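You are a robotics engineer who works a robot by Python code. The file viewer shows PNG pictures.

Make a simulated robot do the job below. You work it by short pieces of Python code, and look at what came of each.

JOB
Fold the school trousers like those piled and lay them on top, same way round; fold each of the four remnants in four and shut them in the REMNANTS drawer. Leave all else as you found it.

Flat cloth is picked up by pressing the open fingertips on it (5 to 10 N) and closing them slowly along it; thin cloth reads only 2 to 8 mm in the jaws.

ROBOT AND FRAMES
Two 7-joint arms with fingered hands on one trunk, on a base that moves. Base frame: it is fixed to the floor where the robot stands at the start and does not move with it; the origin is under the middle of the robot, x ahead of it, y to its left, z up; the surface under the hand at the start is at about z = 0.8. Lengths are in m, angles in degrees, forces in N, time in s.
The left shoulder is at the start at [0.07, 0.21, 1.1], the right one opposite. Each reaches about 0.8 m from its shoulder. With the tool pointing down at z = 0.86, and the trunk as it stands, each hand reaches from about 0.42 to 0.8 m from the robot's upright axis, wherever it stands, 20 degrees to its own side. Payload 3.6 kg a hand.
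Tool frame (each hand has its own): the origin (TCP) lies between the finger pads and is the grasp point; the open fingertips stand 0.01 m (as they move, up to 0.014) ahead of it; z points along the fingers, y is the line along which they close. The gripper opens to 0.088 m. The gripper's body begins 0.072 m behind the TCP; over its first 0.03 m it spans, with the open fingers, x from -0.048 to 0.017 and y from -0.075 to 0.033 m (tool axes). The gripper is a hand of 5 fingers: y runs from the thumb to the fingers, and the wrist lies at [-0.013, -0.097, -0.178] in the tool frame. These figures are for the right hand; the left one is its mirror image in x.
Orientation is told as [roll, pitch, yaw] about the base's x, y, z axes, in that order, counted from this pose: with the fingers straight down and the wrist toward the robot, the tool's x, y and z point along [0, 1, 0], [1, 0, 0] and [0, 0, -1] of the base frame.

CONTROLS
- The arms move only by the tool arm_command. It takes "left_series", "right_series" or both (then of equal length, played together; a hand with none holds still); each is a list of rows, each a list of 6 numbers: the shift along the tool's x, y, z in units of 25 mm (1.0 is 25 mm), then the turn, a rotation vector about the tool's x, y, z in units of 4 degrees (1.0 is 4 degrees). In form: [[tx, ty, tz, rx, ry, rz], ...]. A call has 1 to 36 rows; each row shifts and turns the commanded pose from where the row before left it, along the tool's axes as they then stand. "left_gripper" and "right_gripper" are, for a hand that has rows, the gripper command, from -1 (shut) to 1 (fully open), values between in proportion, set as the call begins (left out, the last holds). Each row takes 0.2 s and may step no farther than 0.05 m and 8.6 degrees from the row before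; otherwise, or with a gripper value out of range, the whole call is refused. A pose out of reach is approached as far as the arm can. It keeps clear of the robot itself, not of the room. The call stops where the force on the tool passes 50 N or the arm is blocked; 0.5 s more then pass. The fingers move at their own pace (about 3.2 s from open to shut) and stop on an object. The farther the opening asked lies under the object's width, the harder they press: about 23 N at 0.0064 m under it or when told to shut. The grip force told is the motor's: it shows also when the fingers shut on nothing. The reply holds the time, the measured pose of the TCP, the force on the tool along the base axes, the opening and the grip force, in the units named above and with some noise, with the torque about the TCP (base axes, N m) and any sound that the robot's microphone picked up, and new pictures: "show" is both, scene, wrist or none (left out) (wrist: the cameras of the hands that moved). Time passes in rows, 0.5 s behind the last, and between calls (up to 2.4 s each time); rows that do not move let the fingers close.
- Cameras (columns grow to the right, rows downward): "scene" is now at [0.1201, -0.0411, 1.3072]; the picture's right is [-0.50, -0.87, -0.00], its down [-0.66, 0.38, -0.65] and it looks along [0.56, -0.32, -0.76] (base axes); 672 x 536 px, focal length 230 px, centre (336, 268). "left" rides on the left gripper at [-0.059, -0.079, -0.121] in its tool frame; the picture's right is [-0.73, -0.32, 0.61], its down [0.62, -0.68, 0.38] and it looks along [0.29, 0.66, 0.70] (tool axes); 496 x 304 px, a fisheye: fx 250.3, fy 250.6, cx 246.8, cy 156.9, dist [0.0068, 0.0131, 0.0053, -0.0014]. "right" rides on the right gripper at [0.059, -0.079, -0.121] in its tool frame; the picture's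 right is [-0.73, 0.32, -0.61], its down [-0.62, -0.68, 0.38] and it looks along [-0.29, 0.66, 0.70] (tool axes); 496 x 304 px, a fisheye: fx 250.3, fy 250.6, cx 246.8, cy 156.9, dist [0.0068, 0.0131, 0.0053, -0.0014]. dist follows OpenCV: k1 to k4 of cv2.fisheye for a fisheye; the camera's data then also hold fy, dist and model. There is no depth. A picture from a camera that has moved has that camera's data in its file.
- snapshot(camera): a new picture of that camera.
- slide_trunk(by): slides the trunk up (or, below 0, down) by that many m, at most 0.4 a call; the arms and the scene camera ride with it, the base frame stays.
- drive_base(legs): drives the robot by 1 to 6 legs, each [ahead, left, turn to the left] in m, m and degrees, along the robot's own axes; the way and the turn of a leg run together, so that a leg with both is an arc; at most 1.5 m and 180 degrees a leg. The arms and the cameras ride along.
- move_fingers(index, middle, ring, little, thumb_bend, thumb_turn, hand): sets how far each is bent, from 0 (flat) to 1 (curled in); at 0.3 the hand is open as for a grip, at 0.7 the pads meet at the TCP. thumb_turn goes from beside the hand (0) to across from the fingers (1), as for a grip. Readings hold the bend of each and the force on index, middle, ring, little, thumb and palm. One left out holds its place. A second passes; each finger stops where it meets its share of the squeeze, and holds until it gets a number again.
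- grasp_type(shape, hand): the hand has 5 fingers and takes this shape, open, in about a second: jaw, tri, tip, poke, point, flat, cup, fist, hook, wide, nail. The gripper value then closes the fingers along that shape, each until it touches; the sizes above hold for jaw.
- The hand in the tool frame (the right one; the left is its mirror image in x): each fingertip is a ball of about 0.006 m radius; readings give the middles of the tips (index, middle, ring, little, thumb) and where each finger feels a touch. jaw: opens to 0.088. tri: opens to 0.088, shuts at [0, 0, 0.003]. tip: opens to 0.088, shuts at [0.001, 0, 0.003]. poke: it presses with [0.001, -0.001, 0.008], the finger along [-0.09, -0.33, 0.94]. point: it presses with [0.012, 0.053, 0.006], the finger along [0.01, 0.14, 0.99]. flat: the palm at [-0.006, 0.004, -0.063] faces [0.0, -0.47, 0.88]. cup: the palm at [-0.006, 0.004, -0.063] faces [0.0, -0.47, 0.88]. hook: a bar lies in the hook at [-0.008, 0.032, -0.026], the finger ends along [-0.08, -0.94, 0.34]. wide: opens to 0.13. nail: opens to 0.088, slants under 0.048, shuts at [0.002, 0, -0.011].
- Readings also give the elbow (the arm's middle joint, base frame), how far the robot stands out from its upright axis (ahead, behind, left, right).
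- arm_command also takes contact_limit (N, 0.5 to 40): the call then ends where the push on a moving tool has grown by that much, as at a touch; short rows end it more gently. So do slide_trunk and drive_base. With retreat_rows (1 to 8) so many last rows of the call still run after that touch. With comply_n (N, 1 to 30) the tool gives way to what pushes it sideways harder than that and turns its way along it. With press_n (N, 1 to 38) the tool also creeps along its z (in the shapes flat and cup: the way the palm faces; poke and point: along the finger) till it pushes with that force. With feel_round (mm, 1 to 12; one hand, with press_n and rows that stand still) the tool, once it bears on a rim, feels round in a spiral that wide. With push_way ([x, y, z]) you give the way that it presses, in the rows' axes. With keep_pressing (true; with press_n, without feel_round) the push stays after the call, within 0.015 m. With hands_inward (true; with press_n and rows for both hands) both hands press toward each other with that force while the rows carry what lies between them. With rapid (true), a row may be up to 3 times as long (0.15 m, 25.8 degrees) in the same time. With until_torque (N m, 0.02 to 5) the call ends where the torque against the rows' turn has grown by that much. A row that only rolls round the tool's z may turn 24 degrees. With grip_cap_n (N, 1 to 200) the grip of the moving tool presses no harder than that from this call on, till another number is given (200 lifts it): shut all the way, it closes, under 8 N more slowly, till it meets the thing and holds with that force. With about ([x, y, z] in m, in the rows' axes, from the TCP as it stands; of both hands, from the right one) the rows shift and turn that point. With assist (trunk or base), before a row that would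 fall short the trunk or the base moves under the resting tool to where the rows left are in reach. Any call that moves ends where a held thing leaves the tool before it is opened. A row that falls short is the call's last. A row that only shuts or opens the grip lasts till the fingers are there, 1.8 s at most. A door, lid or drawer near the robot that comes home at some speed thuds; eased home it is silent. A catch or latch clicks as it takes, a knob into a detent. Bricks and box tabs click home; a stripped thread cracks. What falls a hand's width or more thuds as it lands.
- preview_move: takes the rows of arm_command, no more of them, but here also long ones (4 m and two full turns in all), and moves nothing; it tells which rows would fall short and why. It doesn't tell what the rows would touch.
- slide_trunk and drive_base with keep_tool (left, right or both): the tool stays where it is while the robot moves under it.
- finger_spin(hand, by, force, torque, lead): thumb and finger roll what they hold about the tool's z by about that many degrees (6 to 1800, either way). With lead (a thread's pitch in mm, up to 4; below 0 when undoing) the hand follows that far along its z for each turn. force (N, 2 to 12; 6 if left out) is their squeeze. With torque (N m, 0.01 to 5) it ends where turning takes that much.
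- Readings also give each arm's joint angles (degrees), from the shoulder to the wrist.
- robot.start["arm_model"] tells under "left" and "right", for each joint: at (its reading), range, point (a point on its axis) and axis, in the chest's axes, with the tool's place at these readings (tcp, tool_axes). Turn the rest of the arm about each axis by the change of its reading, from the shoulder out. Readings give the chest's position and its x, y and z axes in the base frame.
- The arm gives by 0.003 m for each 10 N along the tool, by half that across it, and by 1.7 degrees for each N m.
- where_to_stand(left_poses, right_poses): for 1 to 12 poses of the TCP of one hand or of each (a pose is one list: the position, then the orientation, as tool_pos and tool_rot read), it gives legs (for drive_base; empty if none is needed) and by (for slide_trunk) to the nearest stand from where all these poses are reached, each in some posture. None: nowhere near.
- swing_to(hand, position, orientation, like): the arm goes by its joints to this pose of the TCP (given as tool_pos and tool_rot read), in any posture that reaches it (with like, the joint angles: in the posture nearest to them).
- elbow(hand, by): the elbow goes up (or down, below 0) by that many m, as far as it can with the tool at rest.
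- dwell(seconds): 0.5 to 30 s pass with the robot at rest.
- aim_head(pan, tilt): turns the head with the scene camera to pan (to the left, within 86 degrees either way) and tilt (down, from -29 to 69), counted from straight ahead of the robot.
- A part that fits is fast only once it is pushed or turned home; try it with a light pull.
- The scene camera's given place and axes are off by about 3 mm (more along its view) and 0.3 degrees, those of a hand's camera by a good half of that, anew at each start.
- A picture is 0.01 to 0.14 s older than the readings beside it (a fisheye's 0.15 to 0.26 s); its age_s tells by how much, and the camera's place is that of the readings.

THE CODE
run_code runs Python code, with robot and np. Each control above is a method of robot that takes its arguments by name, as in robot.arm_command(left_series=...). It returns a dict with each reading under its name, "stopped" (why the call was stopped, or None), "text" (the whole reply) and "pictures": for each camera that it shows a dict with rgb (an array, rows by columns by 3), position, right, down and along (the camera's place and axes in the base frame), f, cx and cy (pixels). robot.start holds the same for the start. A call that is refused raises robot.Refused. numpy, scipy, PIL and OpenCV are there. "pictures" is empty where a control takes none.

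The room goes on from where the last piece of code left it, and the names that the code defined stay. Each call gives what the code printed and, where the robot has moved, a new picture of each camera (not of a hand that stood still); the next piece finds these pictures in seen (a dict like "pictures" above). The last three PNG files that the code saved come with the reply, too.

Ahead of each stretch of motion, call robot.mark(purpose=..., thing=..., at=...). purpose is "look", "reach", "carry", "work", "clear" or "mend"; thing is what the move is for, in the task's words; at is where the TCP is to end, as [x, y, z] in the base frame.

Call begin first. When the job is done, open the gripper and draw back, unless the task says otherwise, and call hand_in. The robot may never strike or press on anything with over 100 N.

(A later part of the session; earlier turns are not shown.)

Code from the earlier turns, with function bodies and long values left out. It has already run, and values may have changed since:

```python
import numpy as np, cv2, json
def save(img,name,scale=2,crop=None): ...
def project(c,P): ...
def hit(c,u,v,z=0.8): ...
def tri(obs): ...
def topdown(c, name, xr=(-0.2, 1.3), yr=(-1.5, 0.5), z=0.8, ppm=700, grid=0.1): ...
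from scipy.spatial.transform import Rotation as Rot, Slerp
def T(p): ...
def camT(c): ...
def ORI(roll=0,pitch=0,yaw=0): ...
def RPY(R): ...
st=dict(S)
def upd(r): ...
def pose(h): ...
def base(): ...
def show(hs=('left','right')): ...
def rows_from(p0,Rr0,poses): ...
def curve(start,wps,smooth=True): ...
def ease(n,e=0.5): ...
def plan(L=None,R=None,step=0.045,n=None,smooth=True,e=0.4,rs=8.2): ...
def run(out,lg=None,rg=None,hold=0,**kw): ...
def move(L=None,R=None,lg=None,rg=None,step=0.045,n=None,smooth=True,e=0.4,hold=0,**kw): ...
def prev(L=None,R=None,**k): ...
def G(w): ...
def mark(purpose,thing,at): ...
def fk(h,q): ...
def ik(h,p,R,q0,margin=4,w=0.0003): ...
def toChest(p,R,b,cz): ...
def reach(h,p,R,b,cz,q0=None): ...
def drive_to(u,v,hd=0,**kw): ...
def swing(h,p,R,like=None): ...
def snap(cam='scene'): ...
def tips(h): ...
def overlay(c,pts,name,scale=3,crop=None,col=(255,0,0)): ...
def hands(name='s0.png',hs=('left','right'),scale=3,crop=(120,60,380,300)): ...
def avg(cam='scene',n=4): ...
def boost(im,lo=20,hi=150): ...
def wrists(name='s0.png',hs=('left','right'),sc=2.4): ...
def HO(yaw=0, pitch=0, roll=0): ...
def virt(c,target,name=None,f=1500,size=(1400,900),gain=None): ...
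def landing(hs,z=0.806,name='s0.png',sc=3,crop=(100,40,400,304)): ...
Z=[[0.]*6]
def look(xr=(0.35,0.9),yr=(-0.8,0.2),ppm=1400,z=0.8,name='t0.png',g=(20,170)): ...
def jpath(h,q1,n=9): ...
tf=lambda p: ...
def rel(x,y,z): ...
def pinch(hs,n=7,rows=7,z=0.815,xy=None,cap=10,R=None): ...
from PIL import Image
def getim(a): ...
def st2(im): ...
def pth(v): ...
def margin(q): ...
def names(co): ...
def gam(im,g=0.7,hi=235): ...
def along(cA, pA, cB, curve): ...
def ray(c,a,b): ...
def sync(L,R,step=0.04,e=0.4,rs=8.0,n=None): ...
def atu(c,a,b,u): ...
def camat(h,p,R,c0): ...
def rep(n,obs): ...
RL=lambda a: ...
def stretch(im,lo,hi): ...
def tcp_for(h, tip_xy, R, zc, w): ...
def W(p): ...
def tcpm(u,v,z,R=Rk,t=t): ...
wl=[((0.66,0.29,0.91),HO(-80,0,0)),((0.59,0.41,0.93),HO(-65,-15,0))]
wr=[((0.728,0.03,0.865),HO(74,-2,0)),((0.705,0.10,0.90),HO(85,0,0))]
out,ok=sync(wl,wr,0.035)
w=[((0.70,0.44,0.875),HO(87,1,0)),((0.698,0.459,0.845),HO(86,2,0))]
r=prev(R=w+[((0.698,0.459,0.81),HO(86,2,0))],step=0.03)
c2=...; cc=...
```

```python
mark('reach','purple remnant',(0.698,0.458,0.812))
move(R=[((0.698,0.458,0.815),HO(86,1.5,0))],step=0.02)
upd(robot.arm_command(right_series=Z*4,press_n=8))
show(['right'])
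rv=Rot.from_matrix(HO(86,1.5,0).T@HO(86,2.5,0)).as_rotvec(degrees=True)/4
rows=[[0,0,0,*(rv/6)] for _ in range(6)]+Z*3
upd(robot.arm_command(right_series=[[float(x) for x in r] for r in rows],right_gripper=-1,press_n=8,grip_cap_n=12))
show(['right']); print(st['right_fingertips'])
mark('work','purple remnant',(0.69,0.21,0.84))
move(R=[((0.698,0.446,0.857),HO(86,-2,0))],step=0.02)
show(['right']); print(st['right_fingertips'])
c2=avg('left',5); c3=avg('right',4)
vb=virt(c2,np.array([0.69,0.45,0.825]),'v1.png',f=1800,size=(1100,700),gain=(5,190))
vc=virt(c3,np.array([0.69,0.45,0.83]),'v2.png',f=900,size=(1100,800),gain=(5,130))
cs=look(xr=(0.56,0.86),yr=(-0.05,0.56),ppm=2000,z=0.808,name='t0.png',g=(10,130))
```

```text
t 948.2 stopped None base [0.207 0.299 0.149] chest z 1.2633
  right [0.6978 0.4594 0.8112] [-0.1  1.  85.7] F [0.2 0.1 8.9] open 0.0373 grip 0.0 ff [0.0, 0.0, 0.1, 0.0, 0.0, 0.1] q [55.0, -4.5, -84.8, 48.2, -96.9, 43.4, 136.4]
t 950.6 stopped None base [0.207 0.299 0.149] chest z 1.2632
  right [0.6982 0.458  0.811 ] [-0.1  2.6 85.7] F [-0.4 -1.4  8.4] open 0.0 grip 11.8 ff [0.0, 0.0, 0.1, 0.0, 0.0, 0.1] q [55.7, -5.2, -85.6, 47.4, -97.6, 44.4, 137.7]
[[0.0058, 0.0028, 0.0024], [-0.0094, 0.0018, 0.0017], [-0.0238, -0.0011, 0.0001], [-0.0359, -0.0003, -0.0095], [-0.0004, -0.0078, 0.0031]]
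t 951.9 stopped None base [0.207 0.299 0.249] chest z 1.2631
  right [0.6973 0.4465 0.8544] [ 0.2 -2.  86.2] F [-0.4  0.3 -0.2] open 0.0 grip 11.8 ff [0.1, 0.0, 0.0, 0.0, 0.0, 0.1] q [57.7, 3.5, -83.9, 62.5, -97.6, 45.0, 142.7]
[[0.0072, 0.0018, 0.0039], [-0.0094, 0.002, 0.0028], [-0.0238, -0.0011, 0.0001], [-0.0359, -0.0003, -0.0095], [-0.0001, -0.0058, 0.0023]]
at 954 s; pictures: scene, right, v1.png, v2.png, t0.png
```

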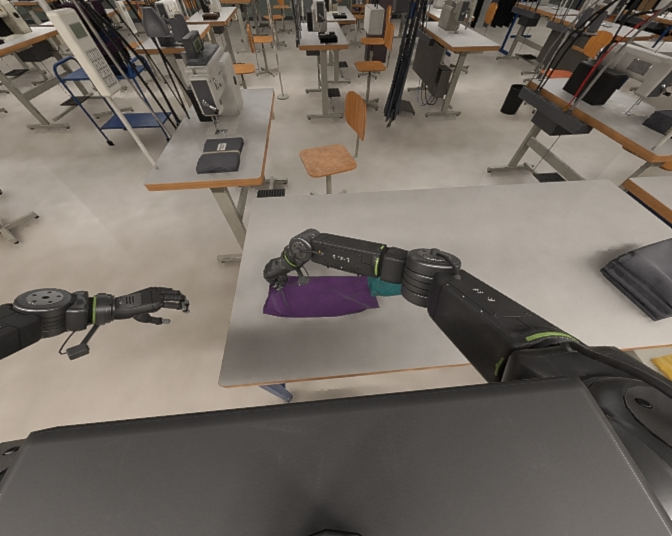

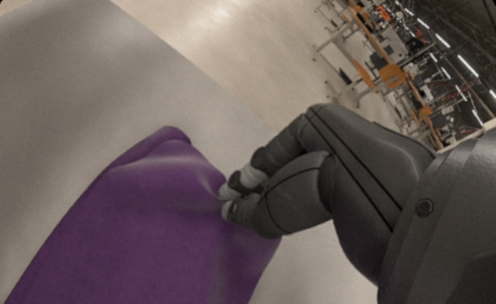

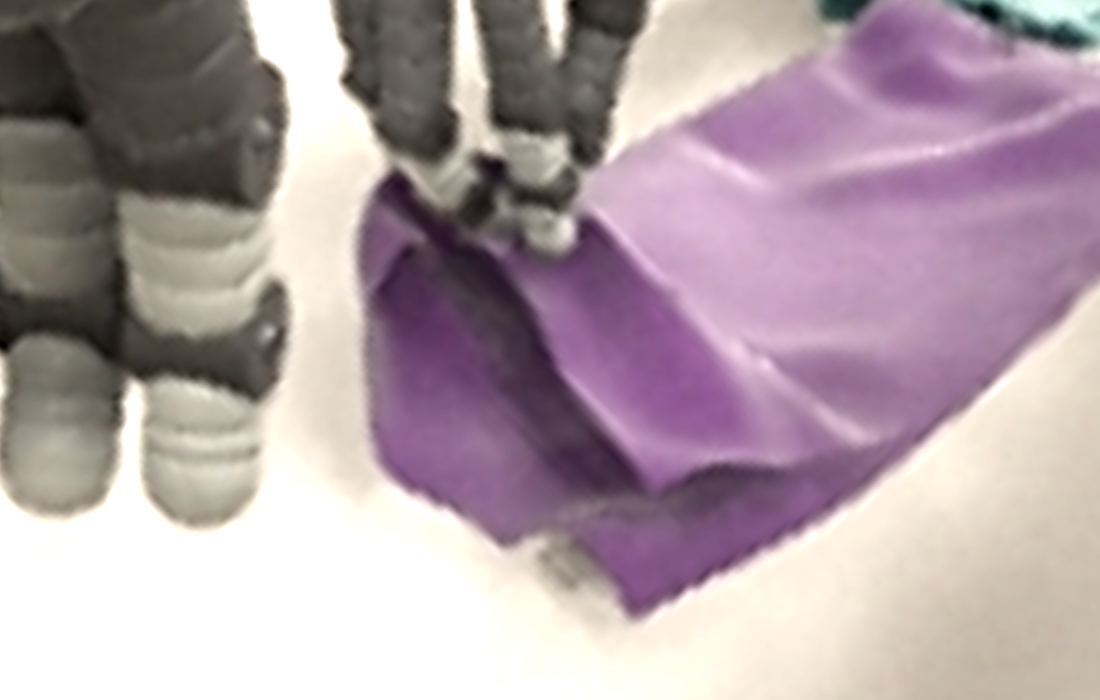

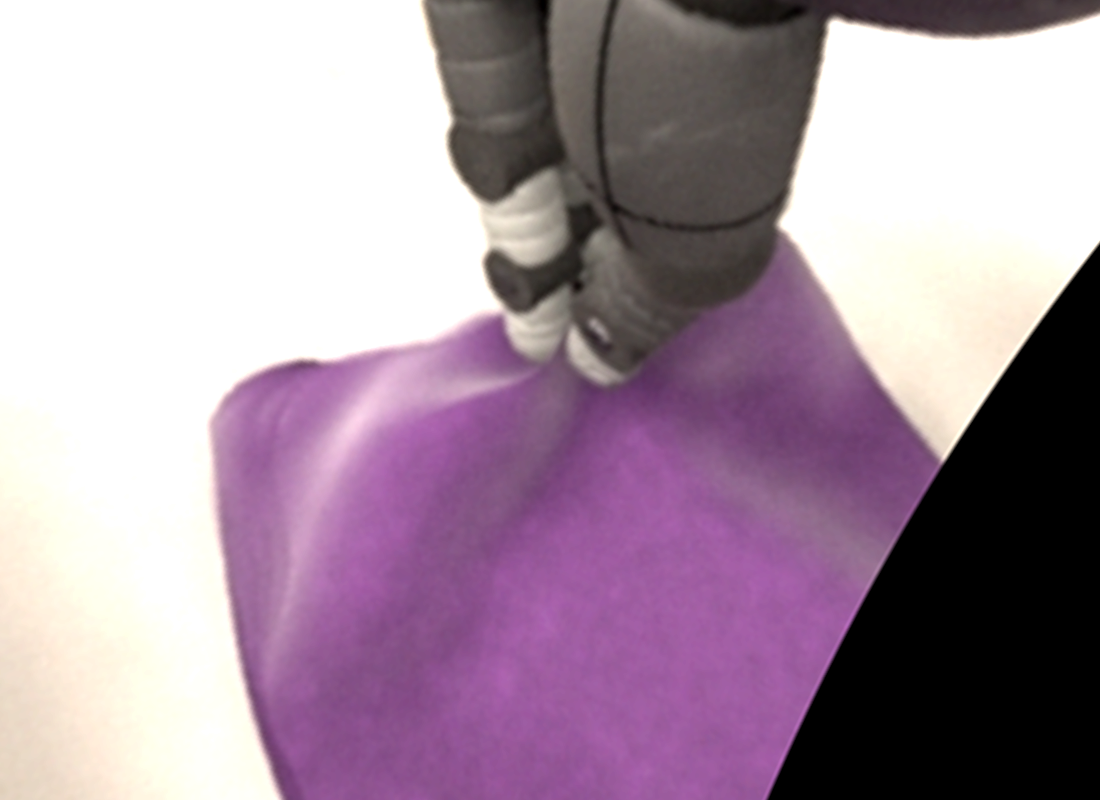

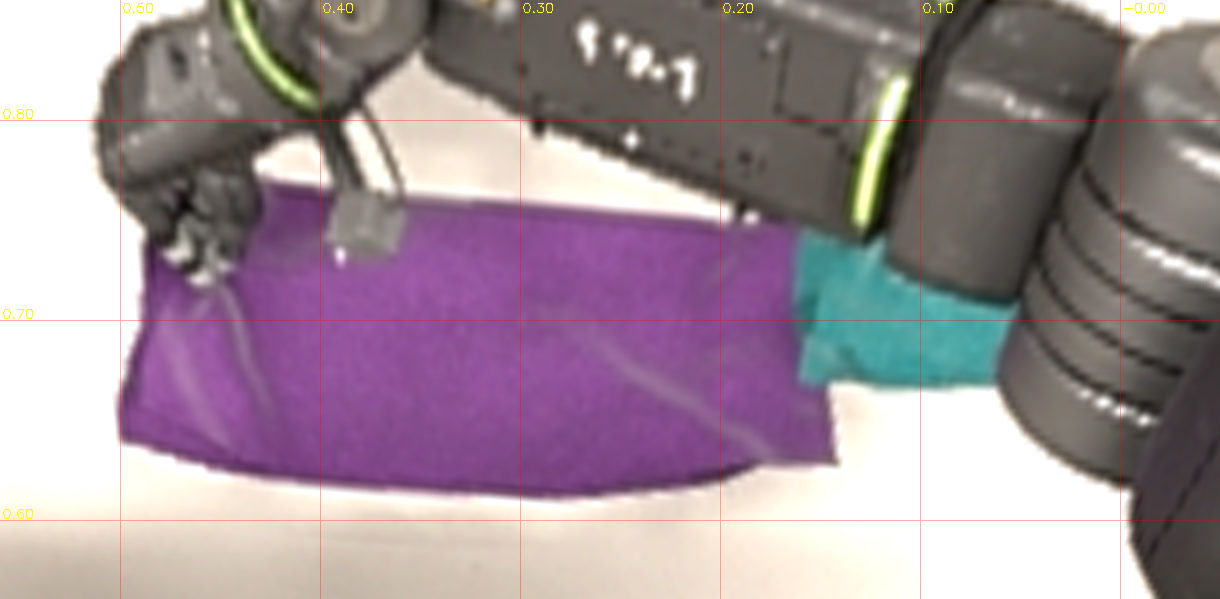

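```python
mark('mend','purple remnant',(0.698,0.452,0.84))
move(R=[((0.698,0.445,0.821),HO(86,0,0))],step=0.02)
upd(robot.arm_command(right_series=Z*4,right_gripper=G(0.044)))
move(R=[((0.698,0.451,0.834),HO(86,2,0))],step=0.02)
show(['right']); print(tips('right'))
landing(['right'],z=0.803)
c2=avg('left',5); cc=dict(c2); cc['rgb']=boost(c2['rgb'],5,190)
g=tips('right'); g[:,2]=0.803
vb=virt(cc,np.array([0.69,0.47,0.81]),None,f=1800,size=(1100,700))
Image.fromarray(overlay(vb,list(g),None,1)).save('v1.png')
```

```text
t 958.0 stopped None base [0.207 0.299 0.149] chest z 1.2631
  right [0.6981 0.451  0.8342] [-0.4  1.9 85.8] F [-0.2  0.7  0. ] open 0.0436 grip 0.1 ff [0.1, 0.0, 0.0, 0.0, 0.1, 0.0] q [57.6, -0.5, -85.9, 56.7, -99.6, 45.3, 143.4]
[[0.69463713 0.4790063  0.83044152]
 [0.70941899 0.47824427 0.83073472]
 [0.72306339 0.47724681 0.83353208]
 [0.73616807 0.47910982 0.84273461]
 [0.6961987  0.42177582 0.83237113]]
at 958 s; pictures: scene, right, s0.png, v1.png
```

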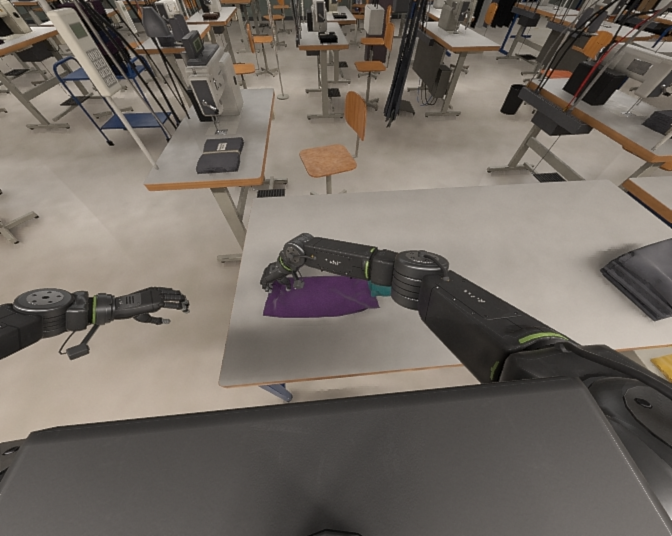

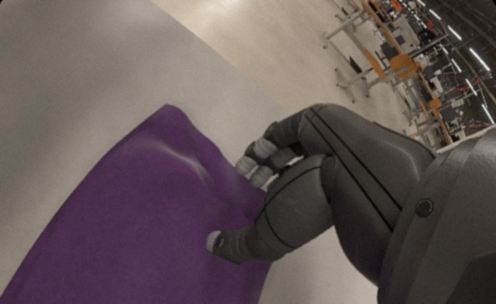

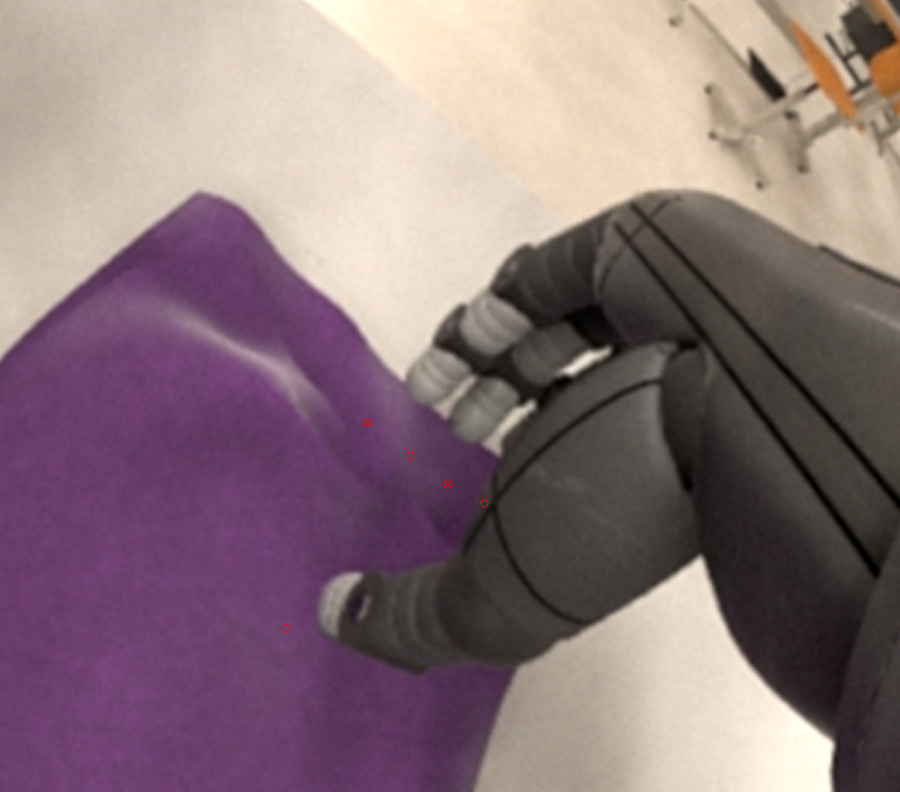

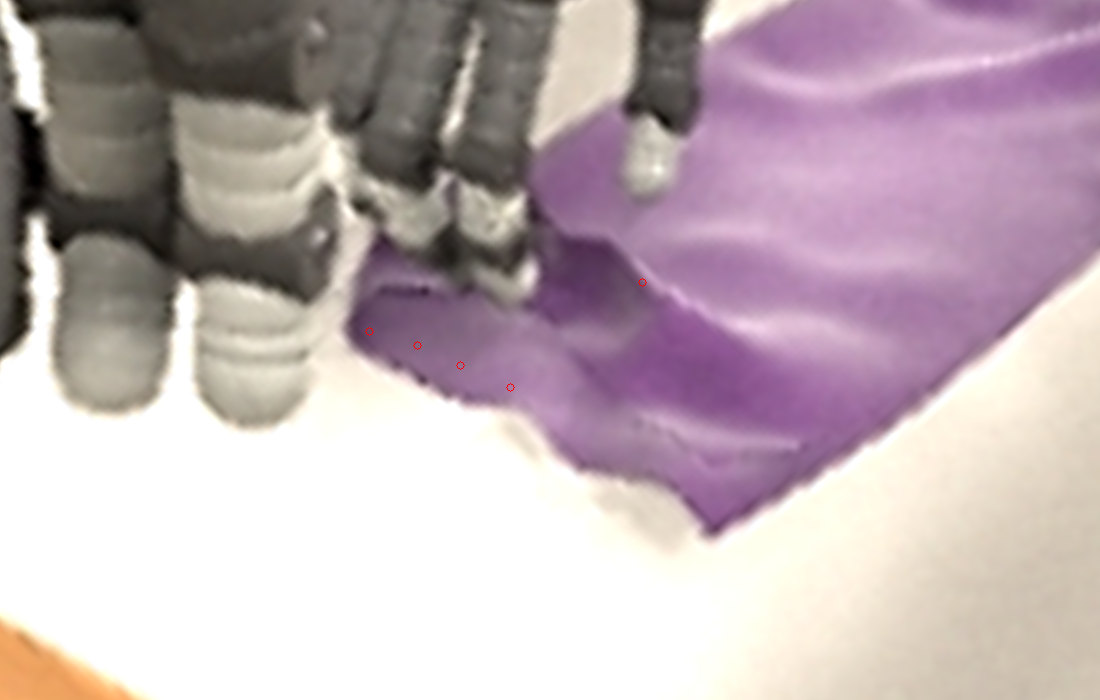

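```python
mark('reach','purple remnant',(0.698,0.455,0.812))
move(R=[((0.698,0.455,0.815),HO(86,2.3,0))],step=0.02)
upd(robot.arm_command(right_series=Z*4,press_n=8))
show(['right']); print(tips('right')); print(T(st['right_wrist_torque']))
rv=Rot.from_matrix(HO(86,2.3,0).T@HO(86,3.5,0)).as_rotvec(degrees=True)/4
rows=[[0,0,0,*(rv/6)] for _ in range(6)]+Z*4
upd(robot.arm_command(right_series=[[float(x) for x in r] for r in rows],right_gripper=-1,press_n=8,grip_cap_n=12))
show(['right']); print(st['right_fingertips'])
mark('work','purple remnant',(0.69,0.21,0.84))
move(R=[((0.698,0.443,0.857),HO(86,-2,0))],step=0.02)
show(['right']); print(st['right_fingertips'])
c2=avg('left',5); c3=avg('right',4)
vb=virt(c2,np.array([0.69,0.45,0.825]),'v1.png',f=1800,size=(1100,700),gain=(5,190))
vc=virt(c3,np.array([0.69,0.45,0.83]),'v2.png',f=900,size=(1100,800),gain=(5,130))
cs=look(xr=(0.56,0.86),yr=(-0.05,0.56),ppm=2000,z=0.808,name='t0.png',g=(10,130))
```

```text
t 960.0 stopped None base [0.207 0.299 0.149] chest z 1.2632
  right [0.6978 0.4556 0.8113] [ 0.1  1.9 85.8] F [0.  1.1 8.6] open 0.0437 grip 0.1 ff [0.0, 0.0, 0.1, 0.0, 0.0, 0.0] q [55.3, -4.2, -85.0, 48.6, -97.3, 44.2, 137.2]
[[0.69435507 0.48361983 0.80758942]
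 [0.70825026 0.48168549 0.80689523]
 [0.72280663 0.48185023 0.81043148]
 [0.7359914  0.48370367 0.81952084]
 [0.69591665 0.42638769 0.80946933]]
[ 0.05650844 -0.06408429  0.01      ]
t 962.6 stopped None base [0.207 0.299 0.149] chest z 1.2632
  right [0.6977 0.4563 0.8122] [ 0.1  3.4 85.8] F [0.7 1.2 8.8] open 0.0 grip 12.2 ff [0.0, 0.0, 0.0, 0.0, 0.0, 0.1] q [56.0, -5.0, -85.8, 47.9, -97.9, 45.2, 138.4]
[[0.0047, 0.0043, 0.0041], [-0.0083, 0.0029, 0.0043], [-0.0231, -0.0009, 0.0009], [-0.0348, -0.0009, -0.0108], [0.0001, -0.009, 0.0048]]
t 963.8 stopped None base [0.207 0.299 0.149] chest z 1.2631
  right [0.6983 0.4413 0.8533] [-0.2 -1.8 86.2] F [-0.5  0.1 -0.2] open 0.0 grip 12.3 ff [0.1, 0.0, 0.0, 0.0, 0.0, 0.1] q [57.7, 4.3, -84.0, 63.4, -98.2, 44.9, 142.9]
[[0.0017, 0.0043, 0.004], [-0.0087, 0.0036, 0.0062], [-0.0231, -0.0009, 0.0009], [-0.0348, -0.0009, -0.0108], [-0.0006, -0.0084, 0.0043]]
at 964 s; pictures: scene, right, v1.png, v2.png, t0.png
```

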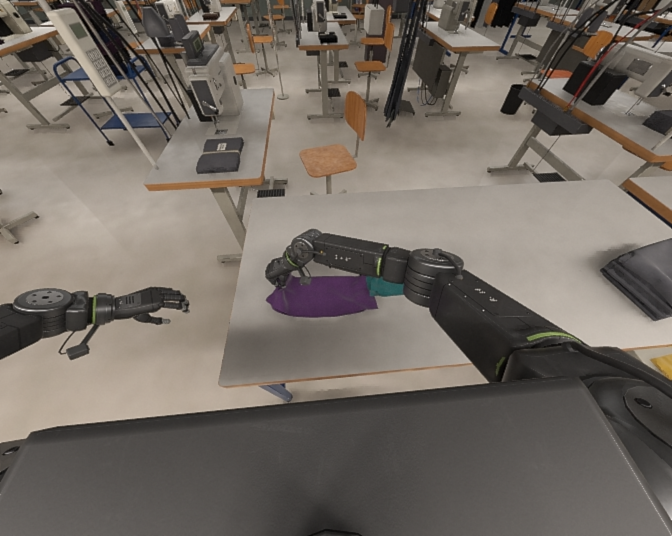

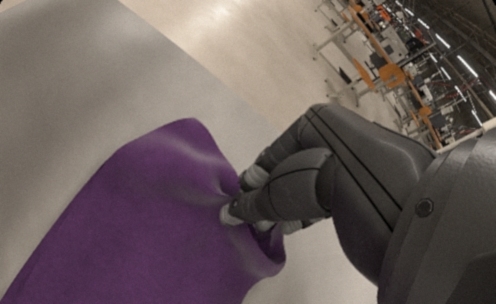

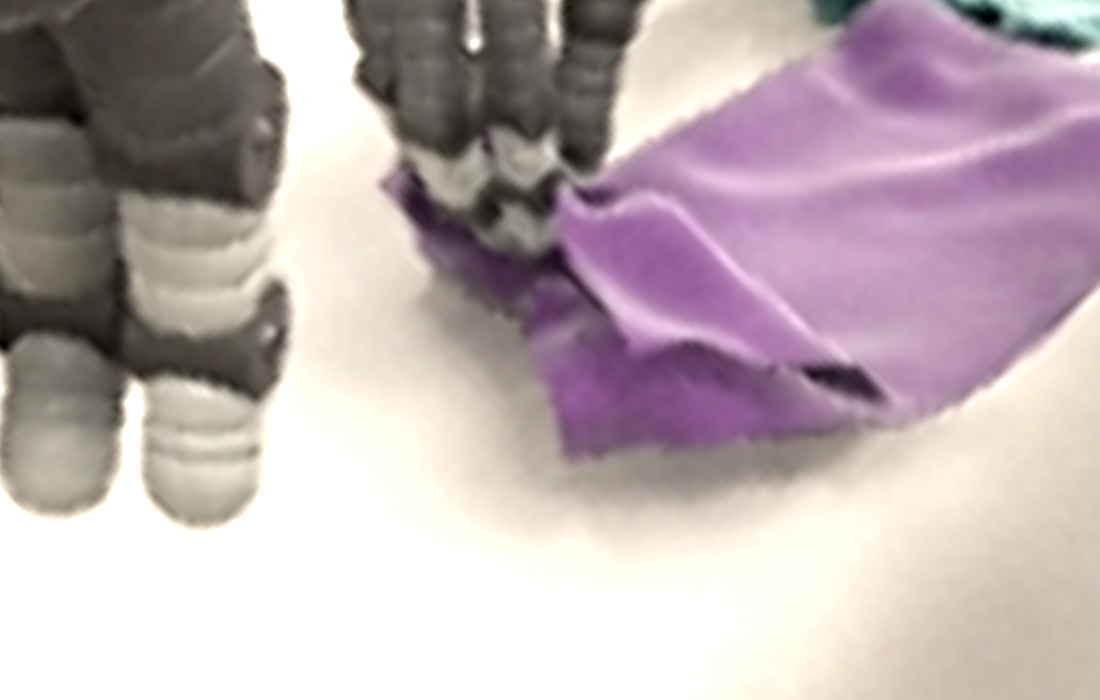

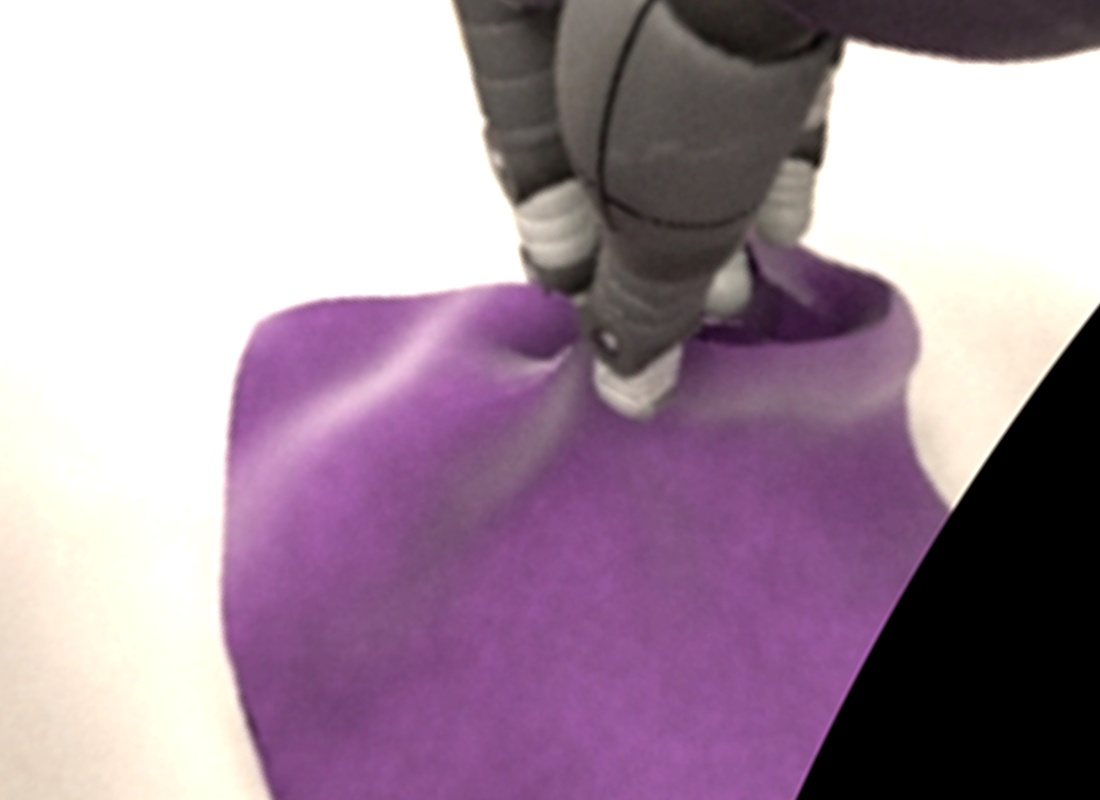

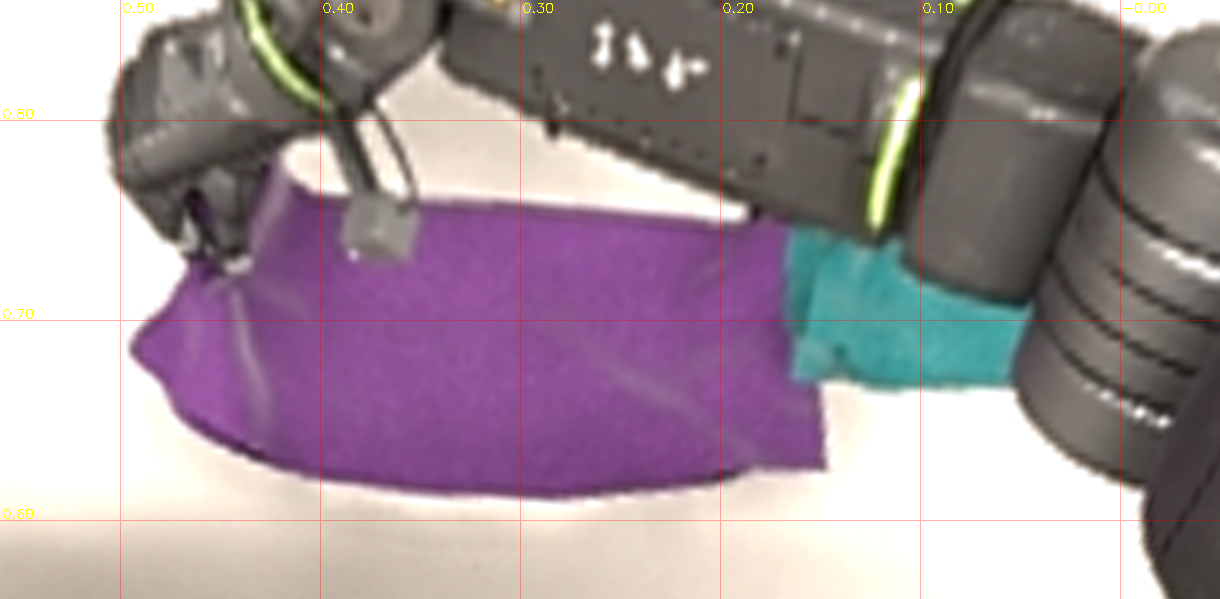

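```python
way=[((0.695,0.395,0.893),HO(86,-7,0)),((0.691,0.332,0.914),HO(86,-12,0)),((0.686,0.264,0.889),HO(86,-17,0)),((0.683,0.222,0.845),HO(86,-20,0))]
r=prev(R=way,step=0.025)
if 'every row' in r['text']:
    mark('work','purple remnant',way[-1][0])
    move(R=way,step=0.025)
    show(['right']); print(st['right_fingertips'])
    c2=avg('left',5); c3=avg('right',4)
    vb=virt(c2,np.array([0.68,0.26,0.825]),'v1.png',f=2800,size=(1100,700),gain=(5,190))
    vc=virt(c3,np.array([0.68,0.23,0.83]),'v2.png',f=800,size=(1100,800),gain=(5,130))
    cs=look(xr=(0.56,0.86),yr=(-0.05,0.45),ppm=2400,z=0.81,name='t0.png',g=(10,130))
```

```text
13 rows: every row is in reach
right fingertips at the last pose, as now bent (base frame): [[0.718, -0.029, 0.842], [0.728, -0.034, 0.84], [0.738, -0.046, 0.843], [0.747, -0.054, 0.854], [0.715, -0.042, 0.838]]
t 967.3 stopped None base [0.207 0.299 0.149] chest z 1.2632
  right [0.6825 0.2219 0.8442] [  0.4 -20.   85.8] F [-0.7  1.6  0.4] open 0.0 grip 11.8 ff [0.0, 0.1, 0.0, 0.0, 0.0, 0.0] q [38.9, 39.3, -63.9, 79.9, -66.4, 47.9, 99.2]
[[0.002, 0.0061, 0.0041], [-0.0087, 0.0036, 0.0062], [-0.0231, -0.0009, 0.0009], [-0.0348, -0.0009, -0.0108], [-0.0006, -0.0084, 0.0043]]
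at 967 s; pictures: scene, right, v1.png, v2.png, t0.png
```

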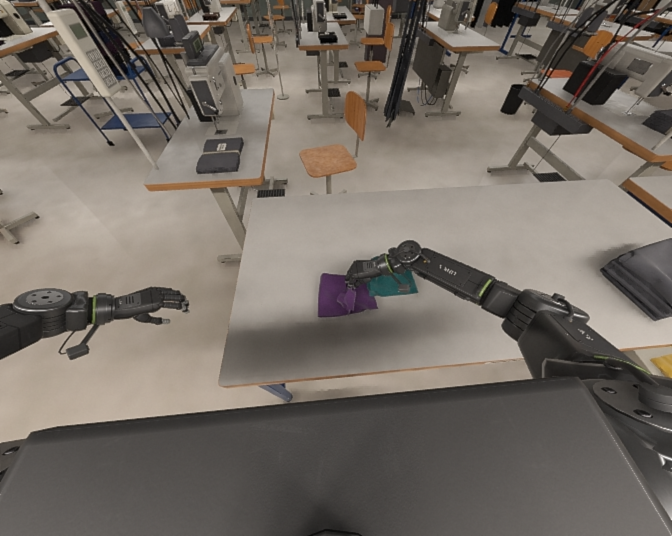

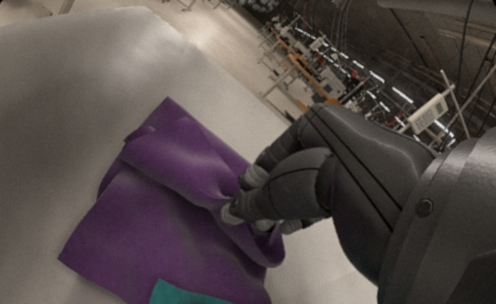

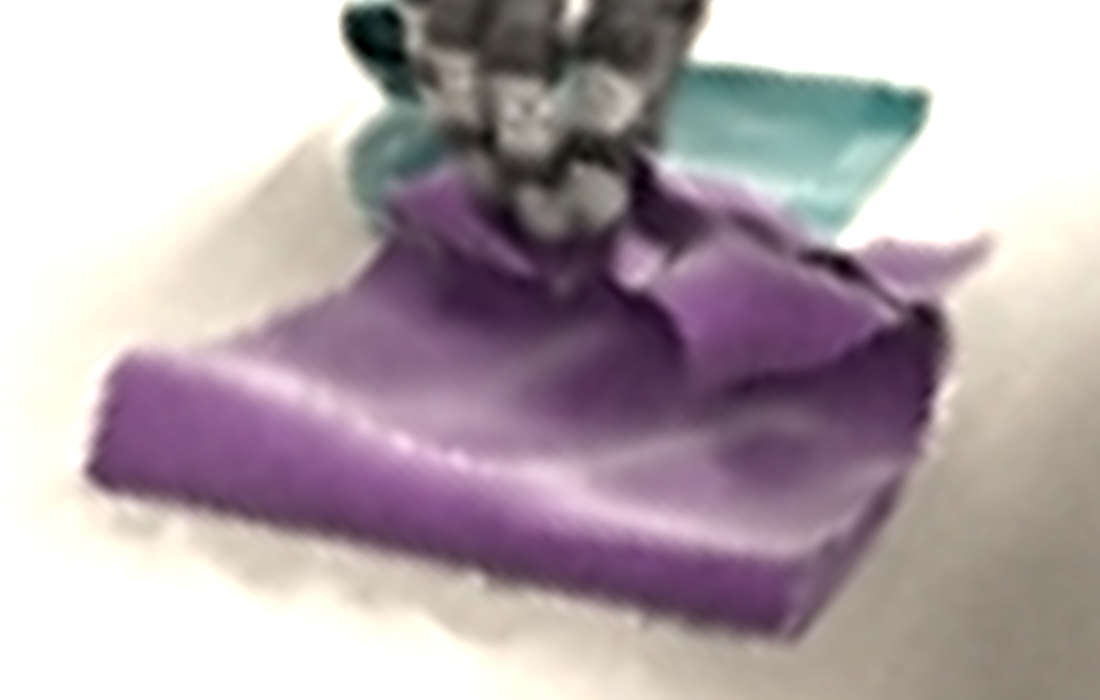

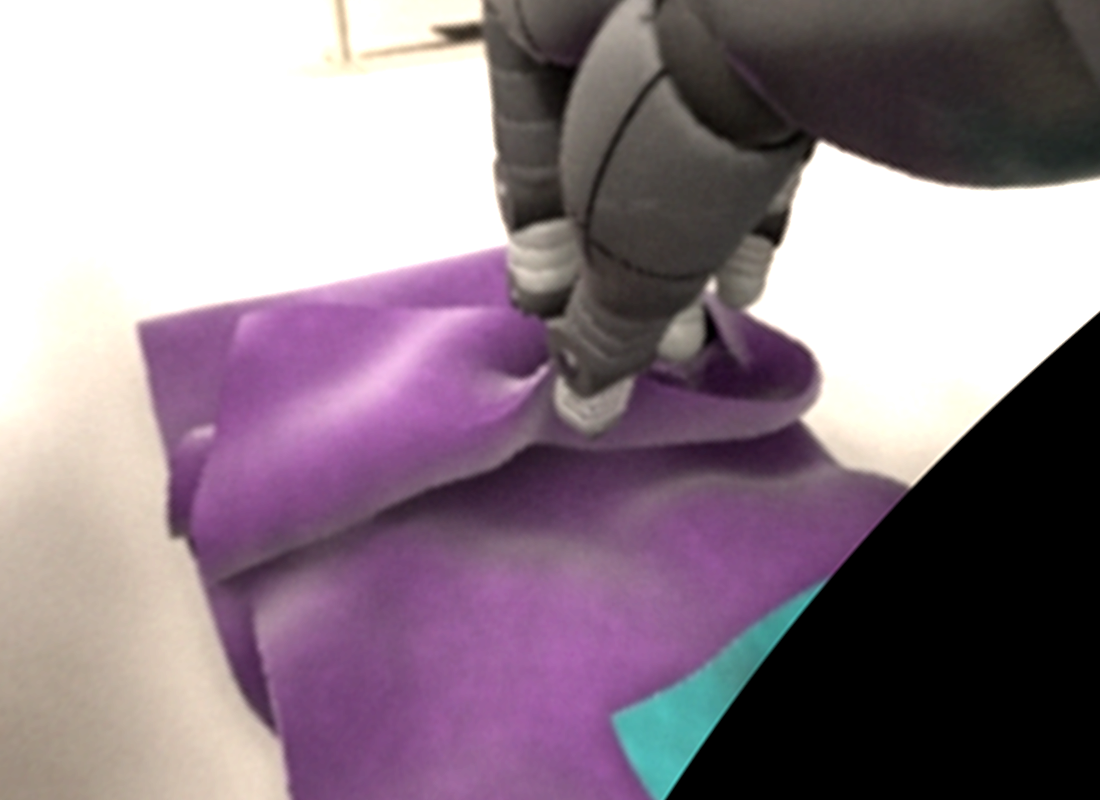

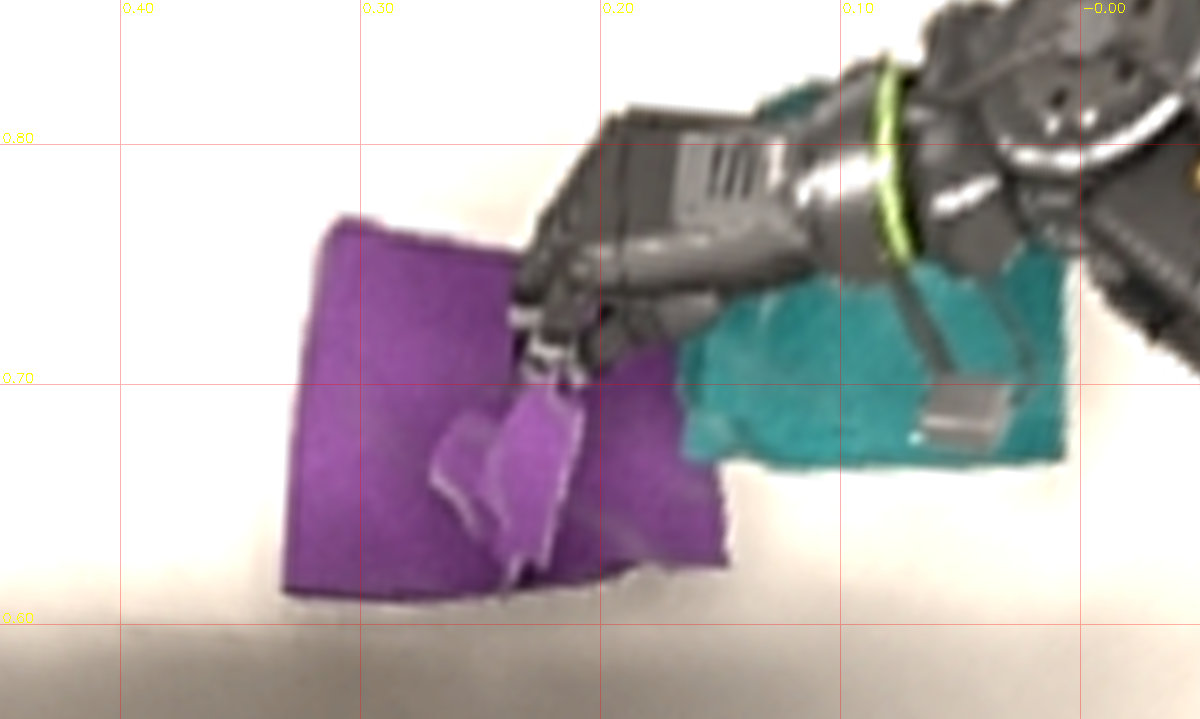

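```python
wl=[((0.665,0.45,0.90),HO(-82,-15,0)),((0.698,0.318,0.855),HO(-90,-13,0)),((0.70,0.303,0.822),HO(-90,-12,0))]
wr=[((0.6825,0.220,0.842),HO(86,-20,0)),((0.682,0.216,0.834),HO(86,-17,0)),((0.682,0.215,0.83),HO(86,-15,0))]
out,ok=sync(wl,wr,0.04)
if ok:
    mark('work','purple remnant',wl[-1][0])
    run(out,lg=G(0.006))
    upd(robot.arm_command(left_series=Z*6,press_n=5))
    show(); print(tips('left'))
    c2=avg('left',5); c3=avg('right',4)
    vb=virt(c2,np.array([0.68,0.25,0.82]),'v1.png',f=900,size=(1100,800),gain=(5,170))
    vc=virt(c3,np.array([0.68,0.23,0.83]),'v2.png',f=800,size=(1100,800),gain=(5,130))
    cs=look(xr=(0.56,0.86),yr=(-0.05,0.45),ppm=2400,z=0.81,name='t0.png',g=(10,130))
```

```text
14 rows; dist [0.453 0.428 0.4   0.369 0.336 0.302 0.268 0.233 0.197 0.162 0.133 0.111
 0.097 0.09 ] every row is in reach
t 973.1 stopped None base [0.207 0.299 0.149] chest z 1.2626
  left [0.7004 0.3017 0.8189] [  0.  -11.8 -90.1] F [-0.6  0.6  2.7] open 0.0058 grip 0.0 ff [0.0, 0.0, 0.0, 0.1, 0.1, 0.0] q [51.2, 23.7, -80.6, 68.5, 108.0, -42.8, -72.0]
  right [0.6824 0.2147 0.8308] [ -0.1 -15.2  86. ] F [-0.3  0.5  0.8] open 0.0 grip 12.0 ff [0.0, 0.0, 0.1, 0.0, 0.1, 0.0] q [40.8, 39.5, -67.2, 80.3, -71.4, 46.5, 103.4]
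[[0.69586414 0.29225076 0.81802009]
 [0.70926387 0.29193651 0.81706167]
 [0.72326327 0.29125635 0.81924435]
 [0.73666481 0.29298842 0.83052613]
 [0.69937942 0.30950489 0.81553861]]
at 973 s; pictures: scene, right, left, v1.png, v2.png, t0.png
```

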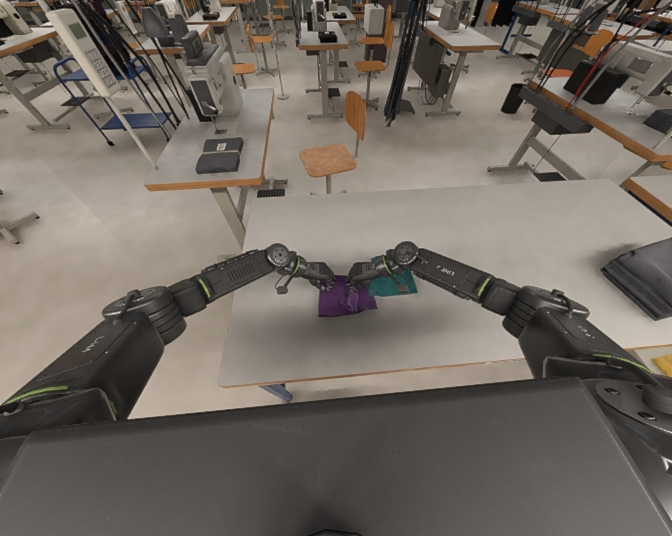

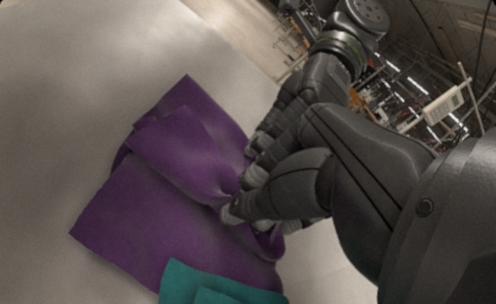

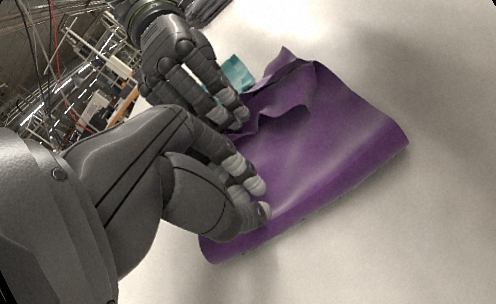

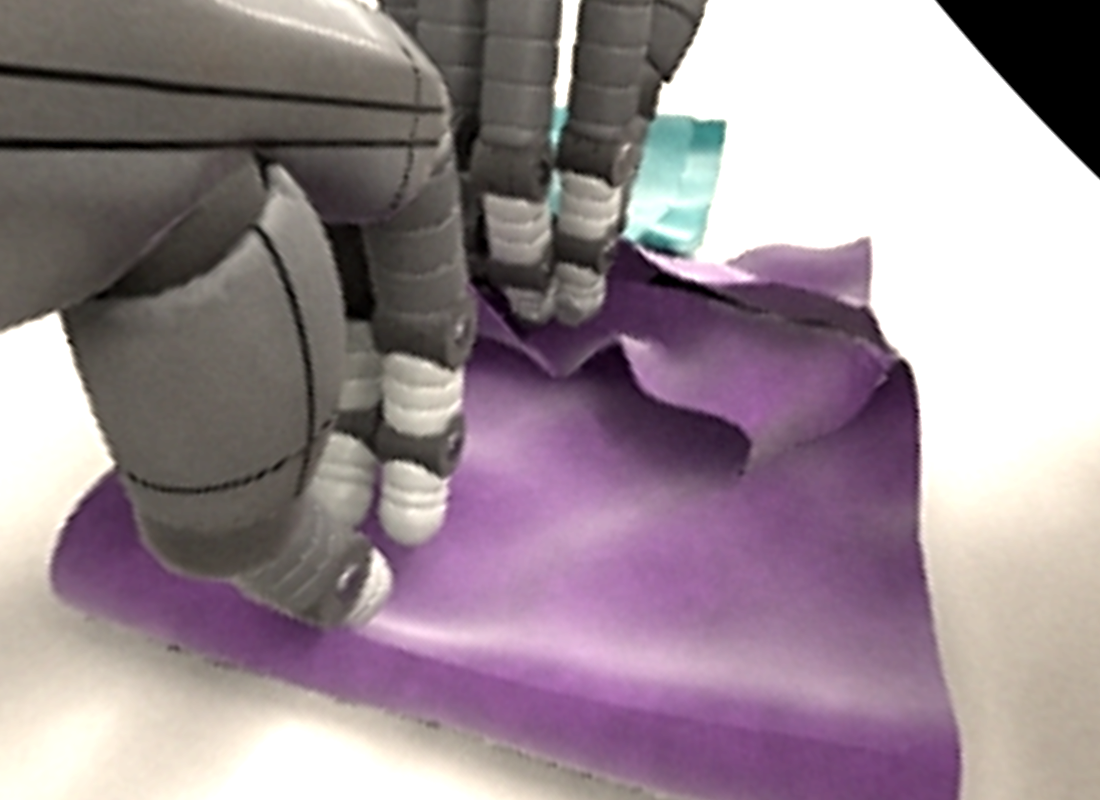

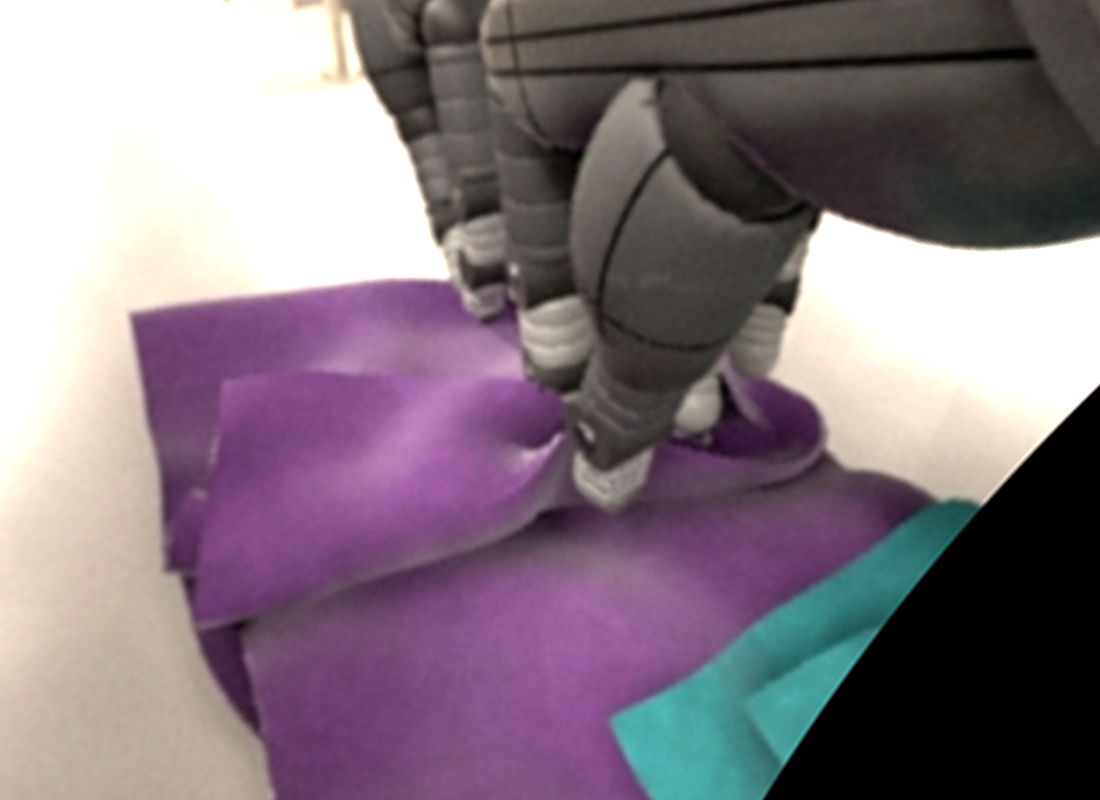

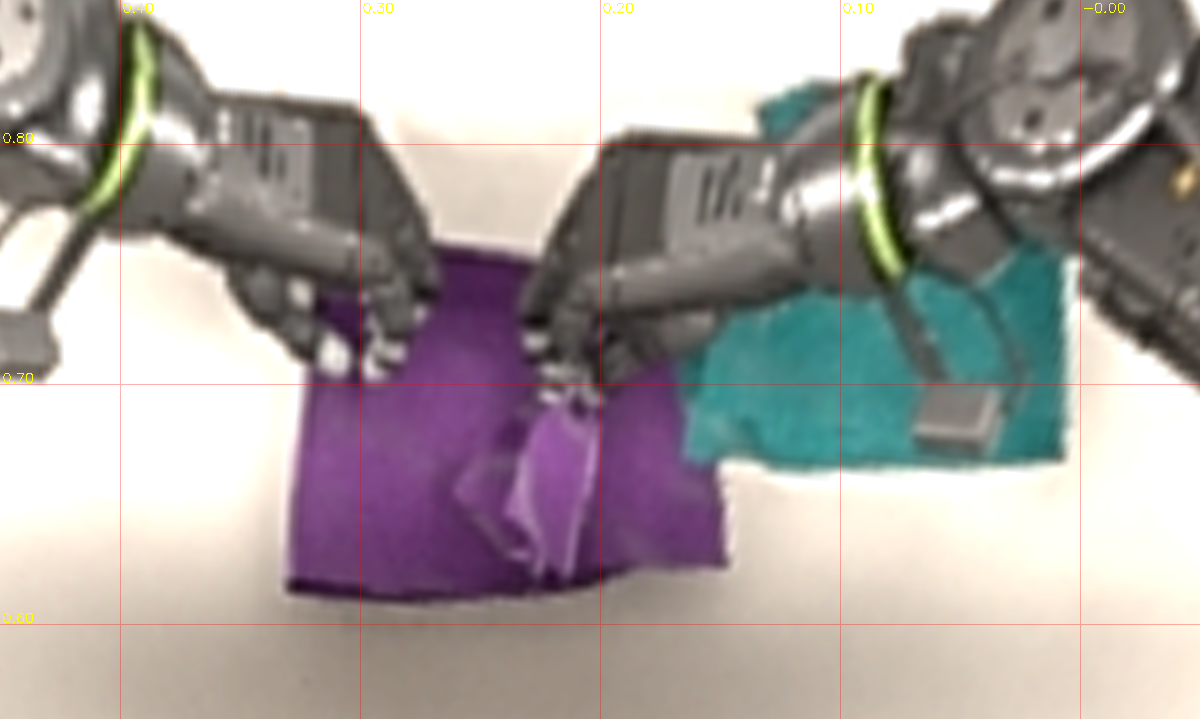

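```python
upd(robot.arm_command(left_series=Z*6,press_n=7))
show(['left'])
tr=np.array([-0.009,0.05,0.003])
def tcr(u,v,z,R): return np.array([u,v,z])-R@tr
Rk=HO(86,10,0)
w=[((0.683,0.205,0.836),HO(86,-2,0)),(tcr(0.696,0.24,0.838,Rk),Rk)]
r=prev(R=w+[(tcr(0.696,0.24,0.815,Rk),Rk),(tcr(0.70,0.16,0.82,HO(86,20,0)),HO(86,20,0))],step=0.02)
if 'every row' in r['text']:
    mark('work','purple remnant',w[-1][0])
    move(R=w,rg=1,n=10,hold=4)
    show(); print(tips('right'))
    c2=avg('left',5); c3=avg('right',4)
    vb=virt(c2,np.array([0.68,0.25,0.82]),'v1.png',f=900,size=(1100,800),gain=(5,170))
    vc=virt(c3,np.array([0.68,0.23,0.83]),'v2.png',f=800,size=(1100,800),gain=(5,130))
    cs=look(xr=(0.56,0.86),yr=(-0.05,0.45),ppm=2400,z=0.82,name='t0.png',g=(10,130))
```

```text
t 974.5 stopped None base [0.207 0.299 0.149] chest z 1.2626
  left [0.7005 0.3009 0.8165] [ -0.  -11.9 -90.2] F [ 0.2 -0.   4.1] open 0.0038 grip 0.1 ff [0.0, 0.0, 0.0, 0.0, 0.0, 0.0] q [50.9, 23.3, -80.4, 67.8, 108.0, -42.8, -72.5]
16 rows: every row is in reach
right fingertips at the last pose, as now bent (base frame): [[0.684, -0.133, 0.834], [0.692, -0.14, 0.833], [0.704, -0.148, 0.839], [0.717, -0.149, 0.849], [0.681, -0.146, 0.839]]
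t 977.6 stopped None base [0.207 0.299 0.149] chest z 1.2626
  left [0.7008 0.3017 0.816 ] [  0.  -11.8 -90.2] F [0.5 1.  3.5] open 0.0059 grip 0.0 ff [0.1, 0.0, 0.0, 0.1, 0.0, 0.0] q [50.9, 23.4, -80.4, 67.8, 108.0, -42.8, -72.6]
  right [0.6834 0.1923 0.8498] [-0.3 10.2 85.8] F [-0.   0.1 -0.5] open 0.0823 grip 0.1 ff [0.0, 0.0, 0.1, 0.1, 0.1, 0.0] q [55.9, 39.3, -81.4, 89.6, -98.7, 55.2, 138.1]
[[0.68203988 0.23971525 0.83864549]
 [0.6968726  0.2409419  0.83729435]
 [0.71030371 0.23972295 0.84045813]
 [0.72294892 0.23682485 0.85602122]
 [0.67953077 0.14308606 0.85766851]]
at 978 s; pictures: scene, right, v1.png, v2.png, t0.png
```

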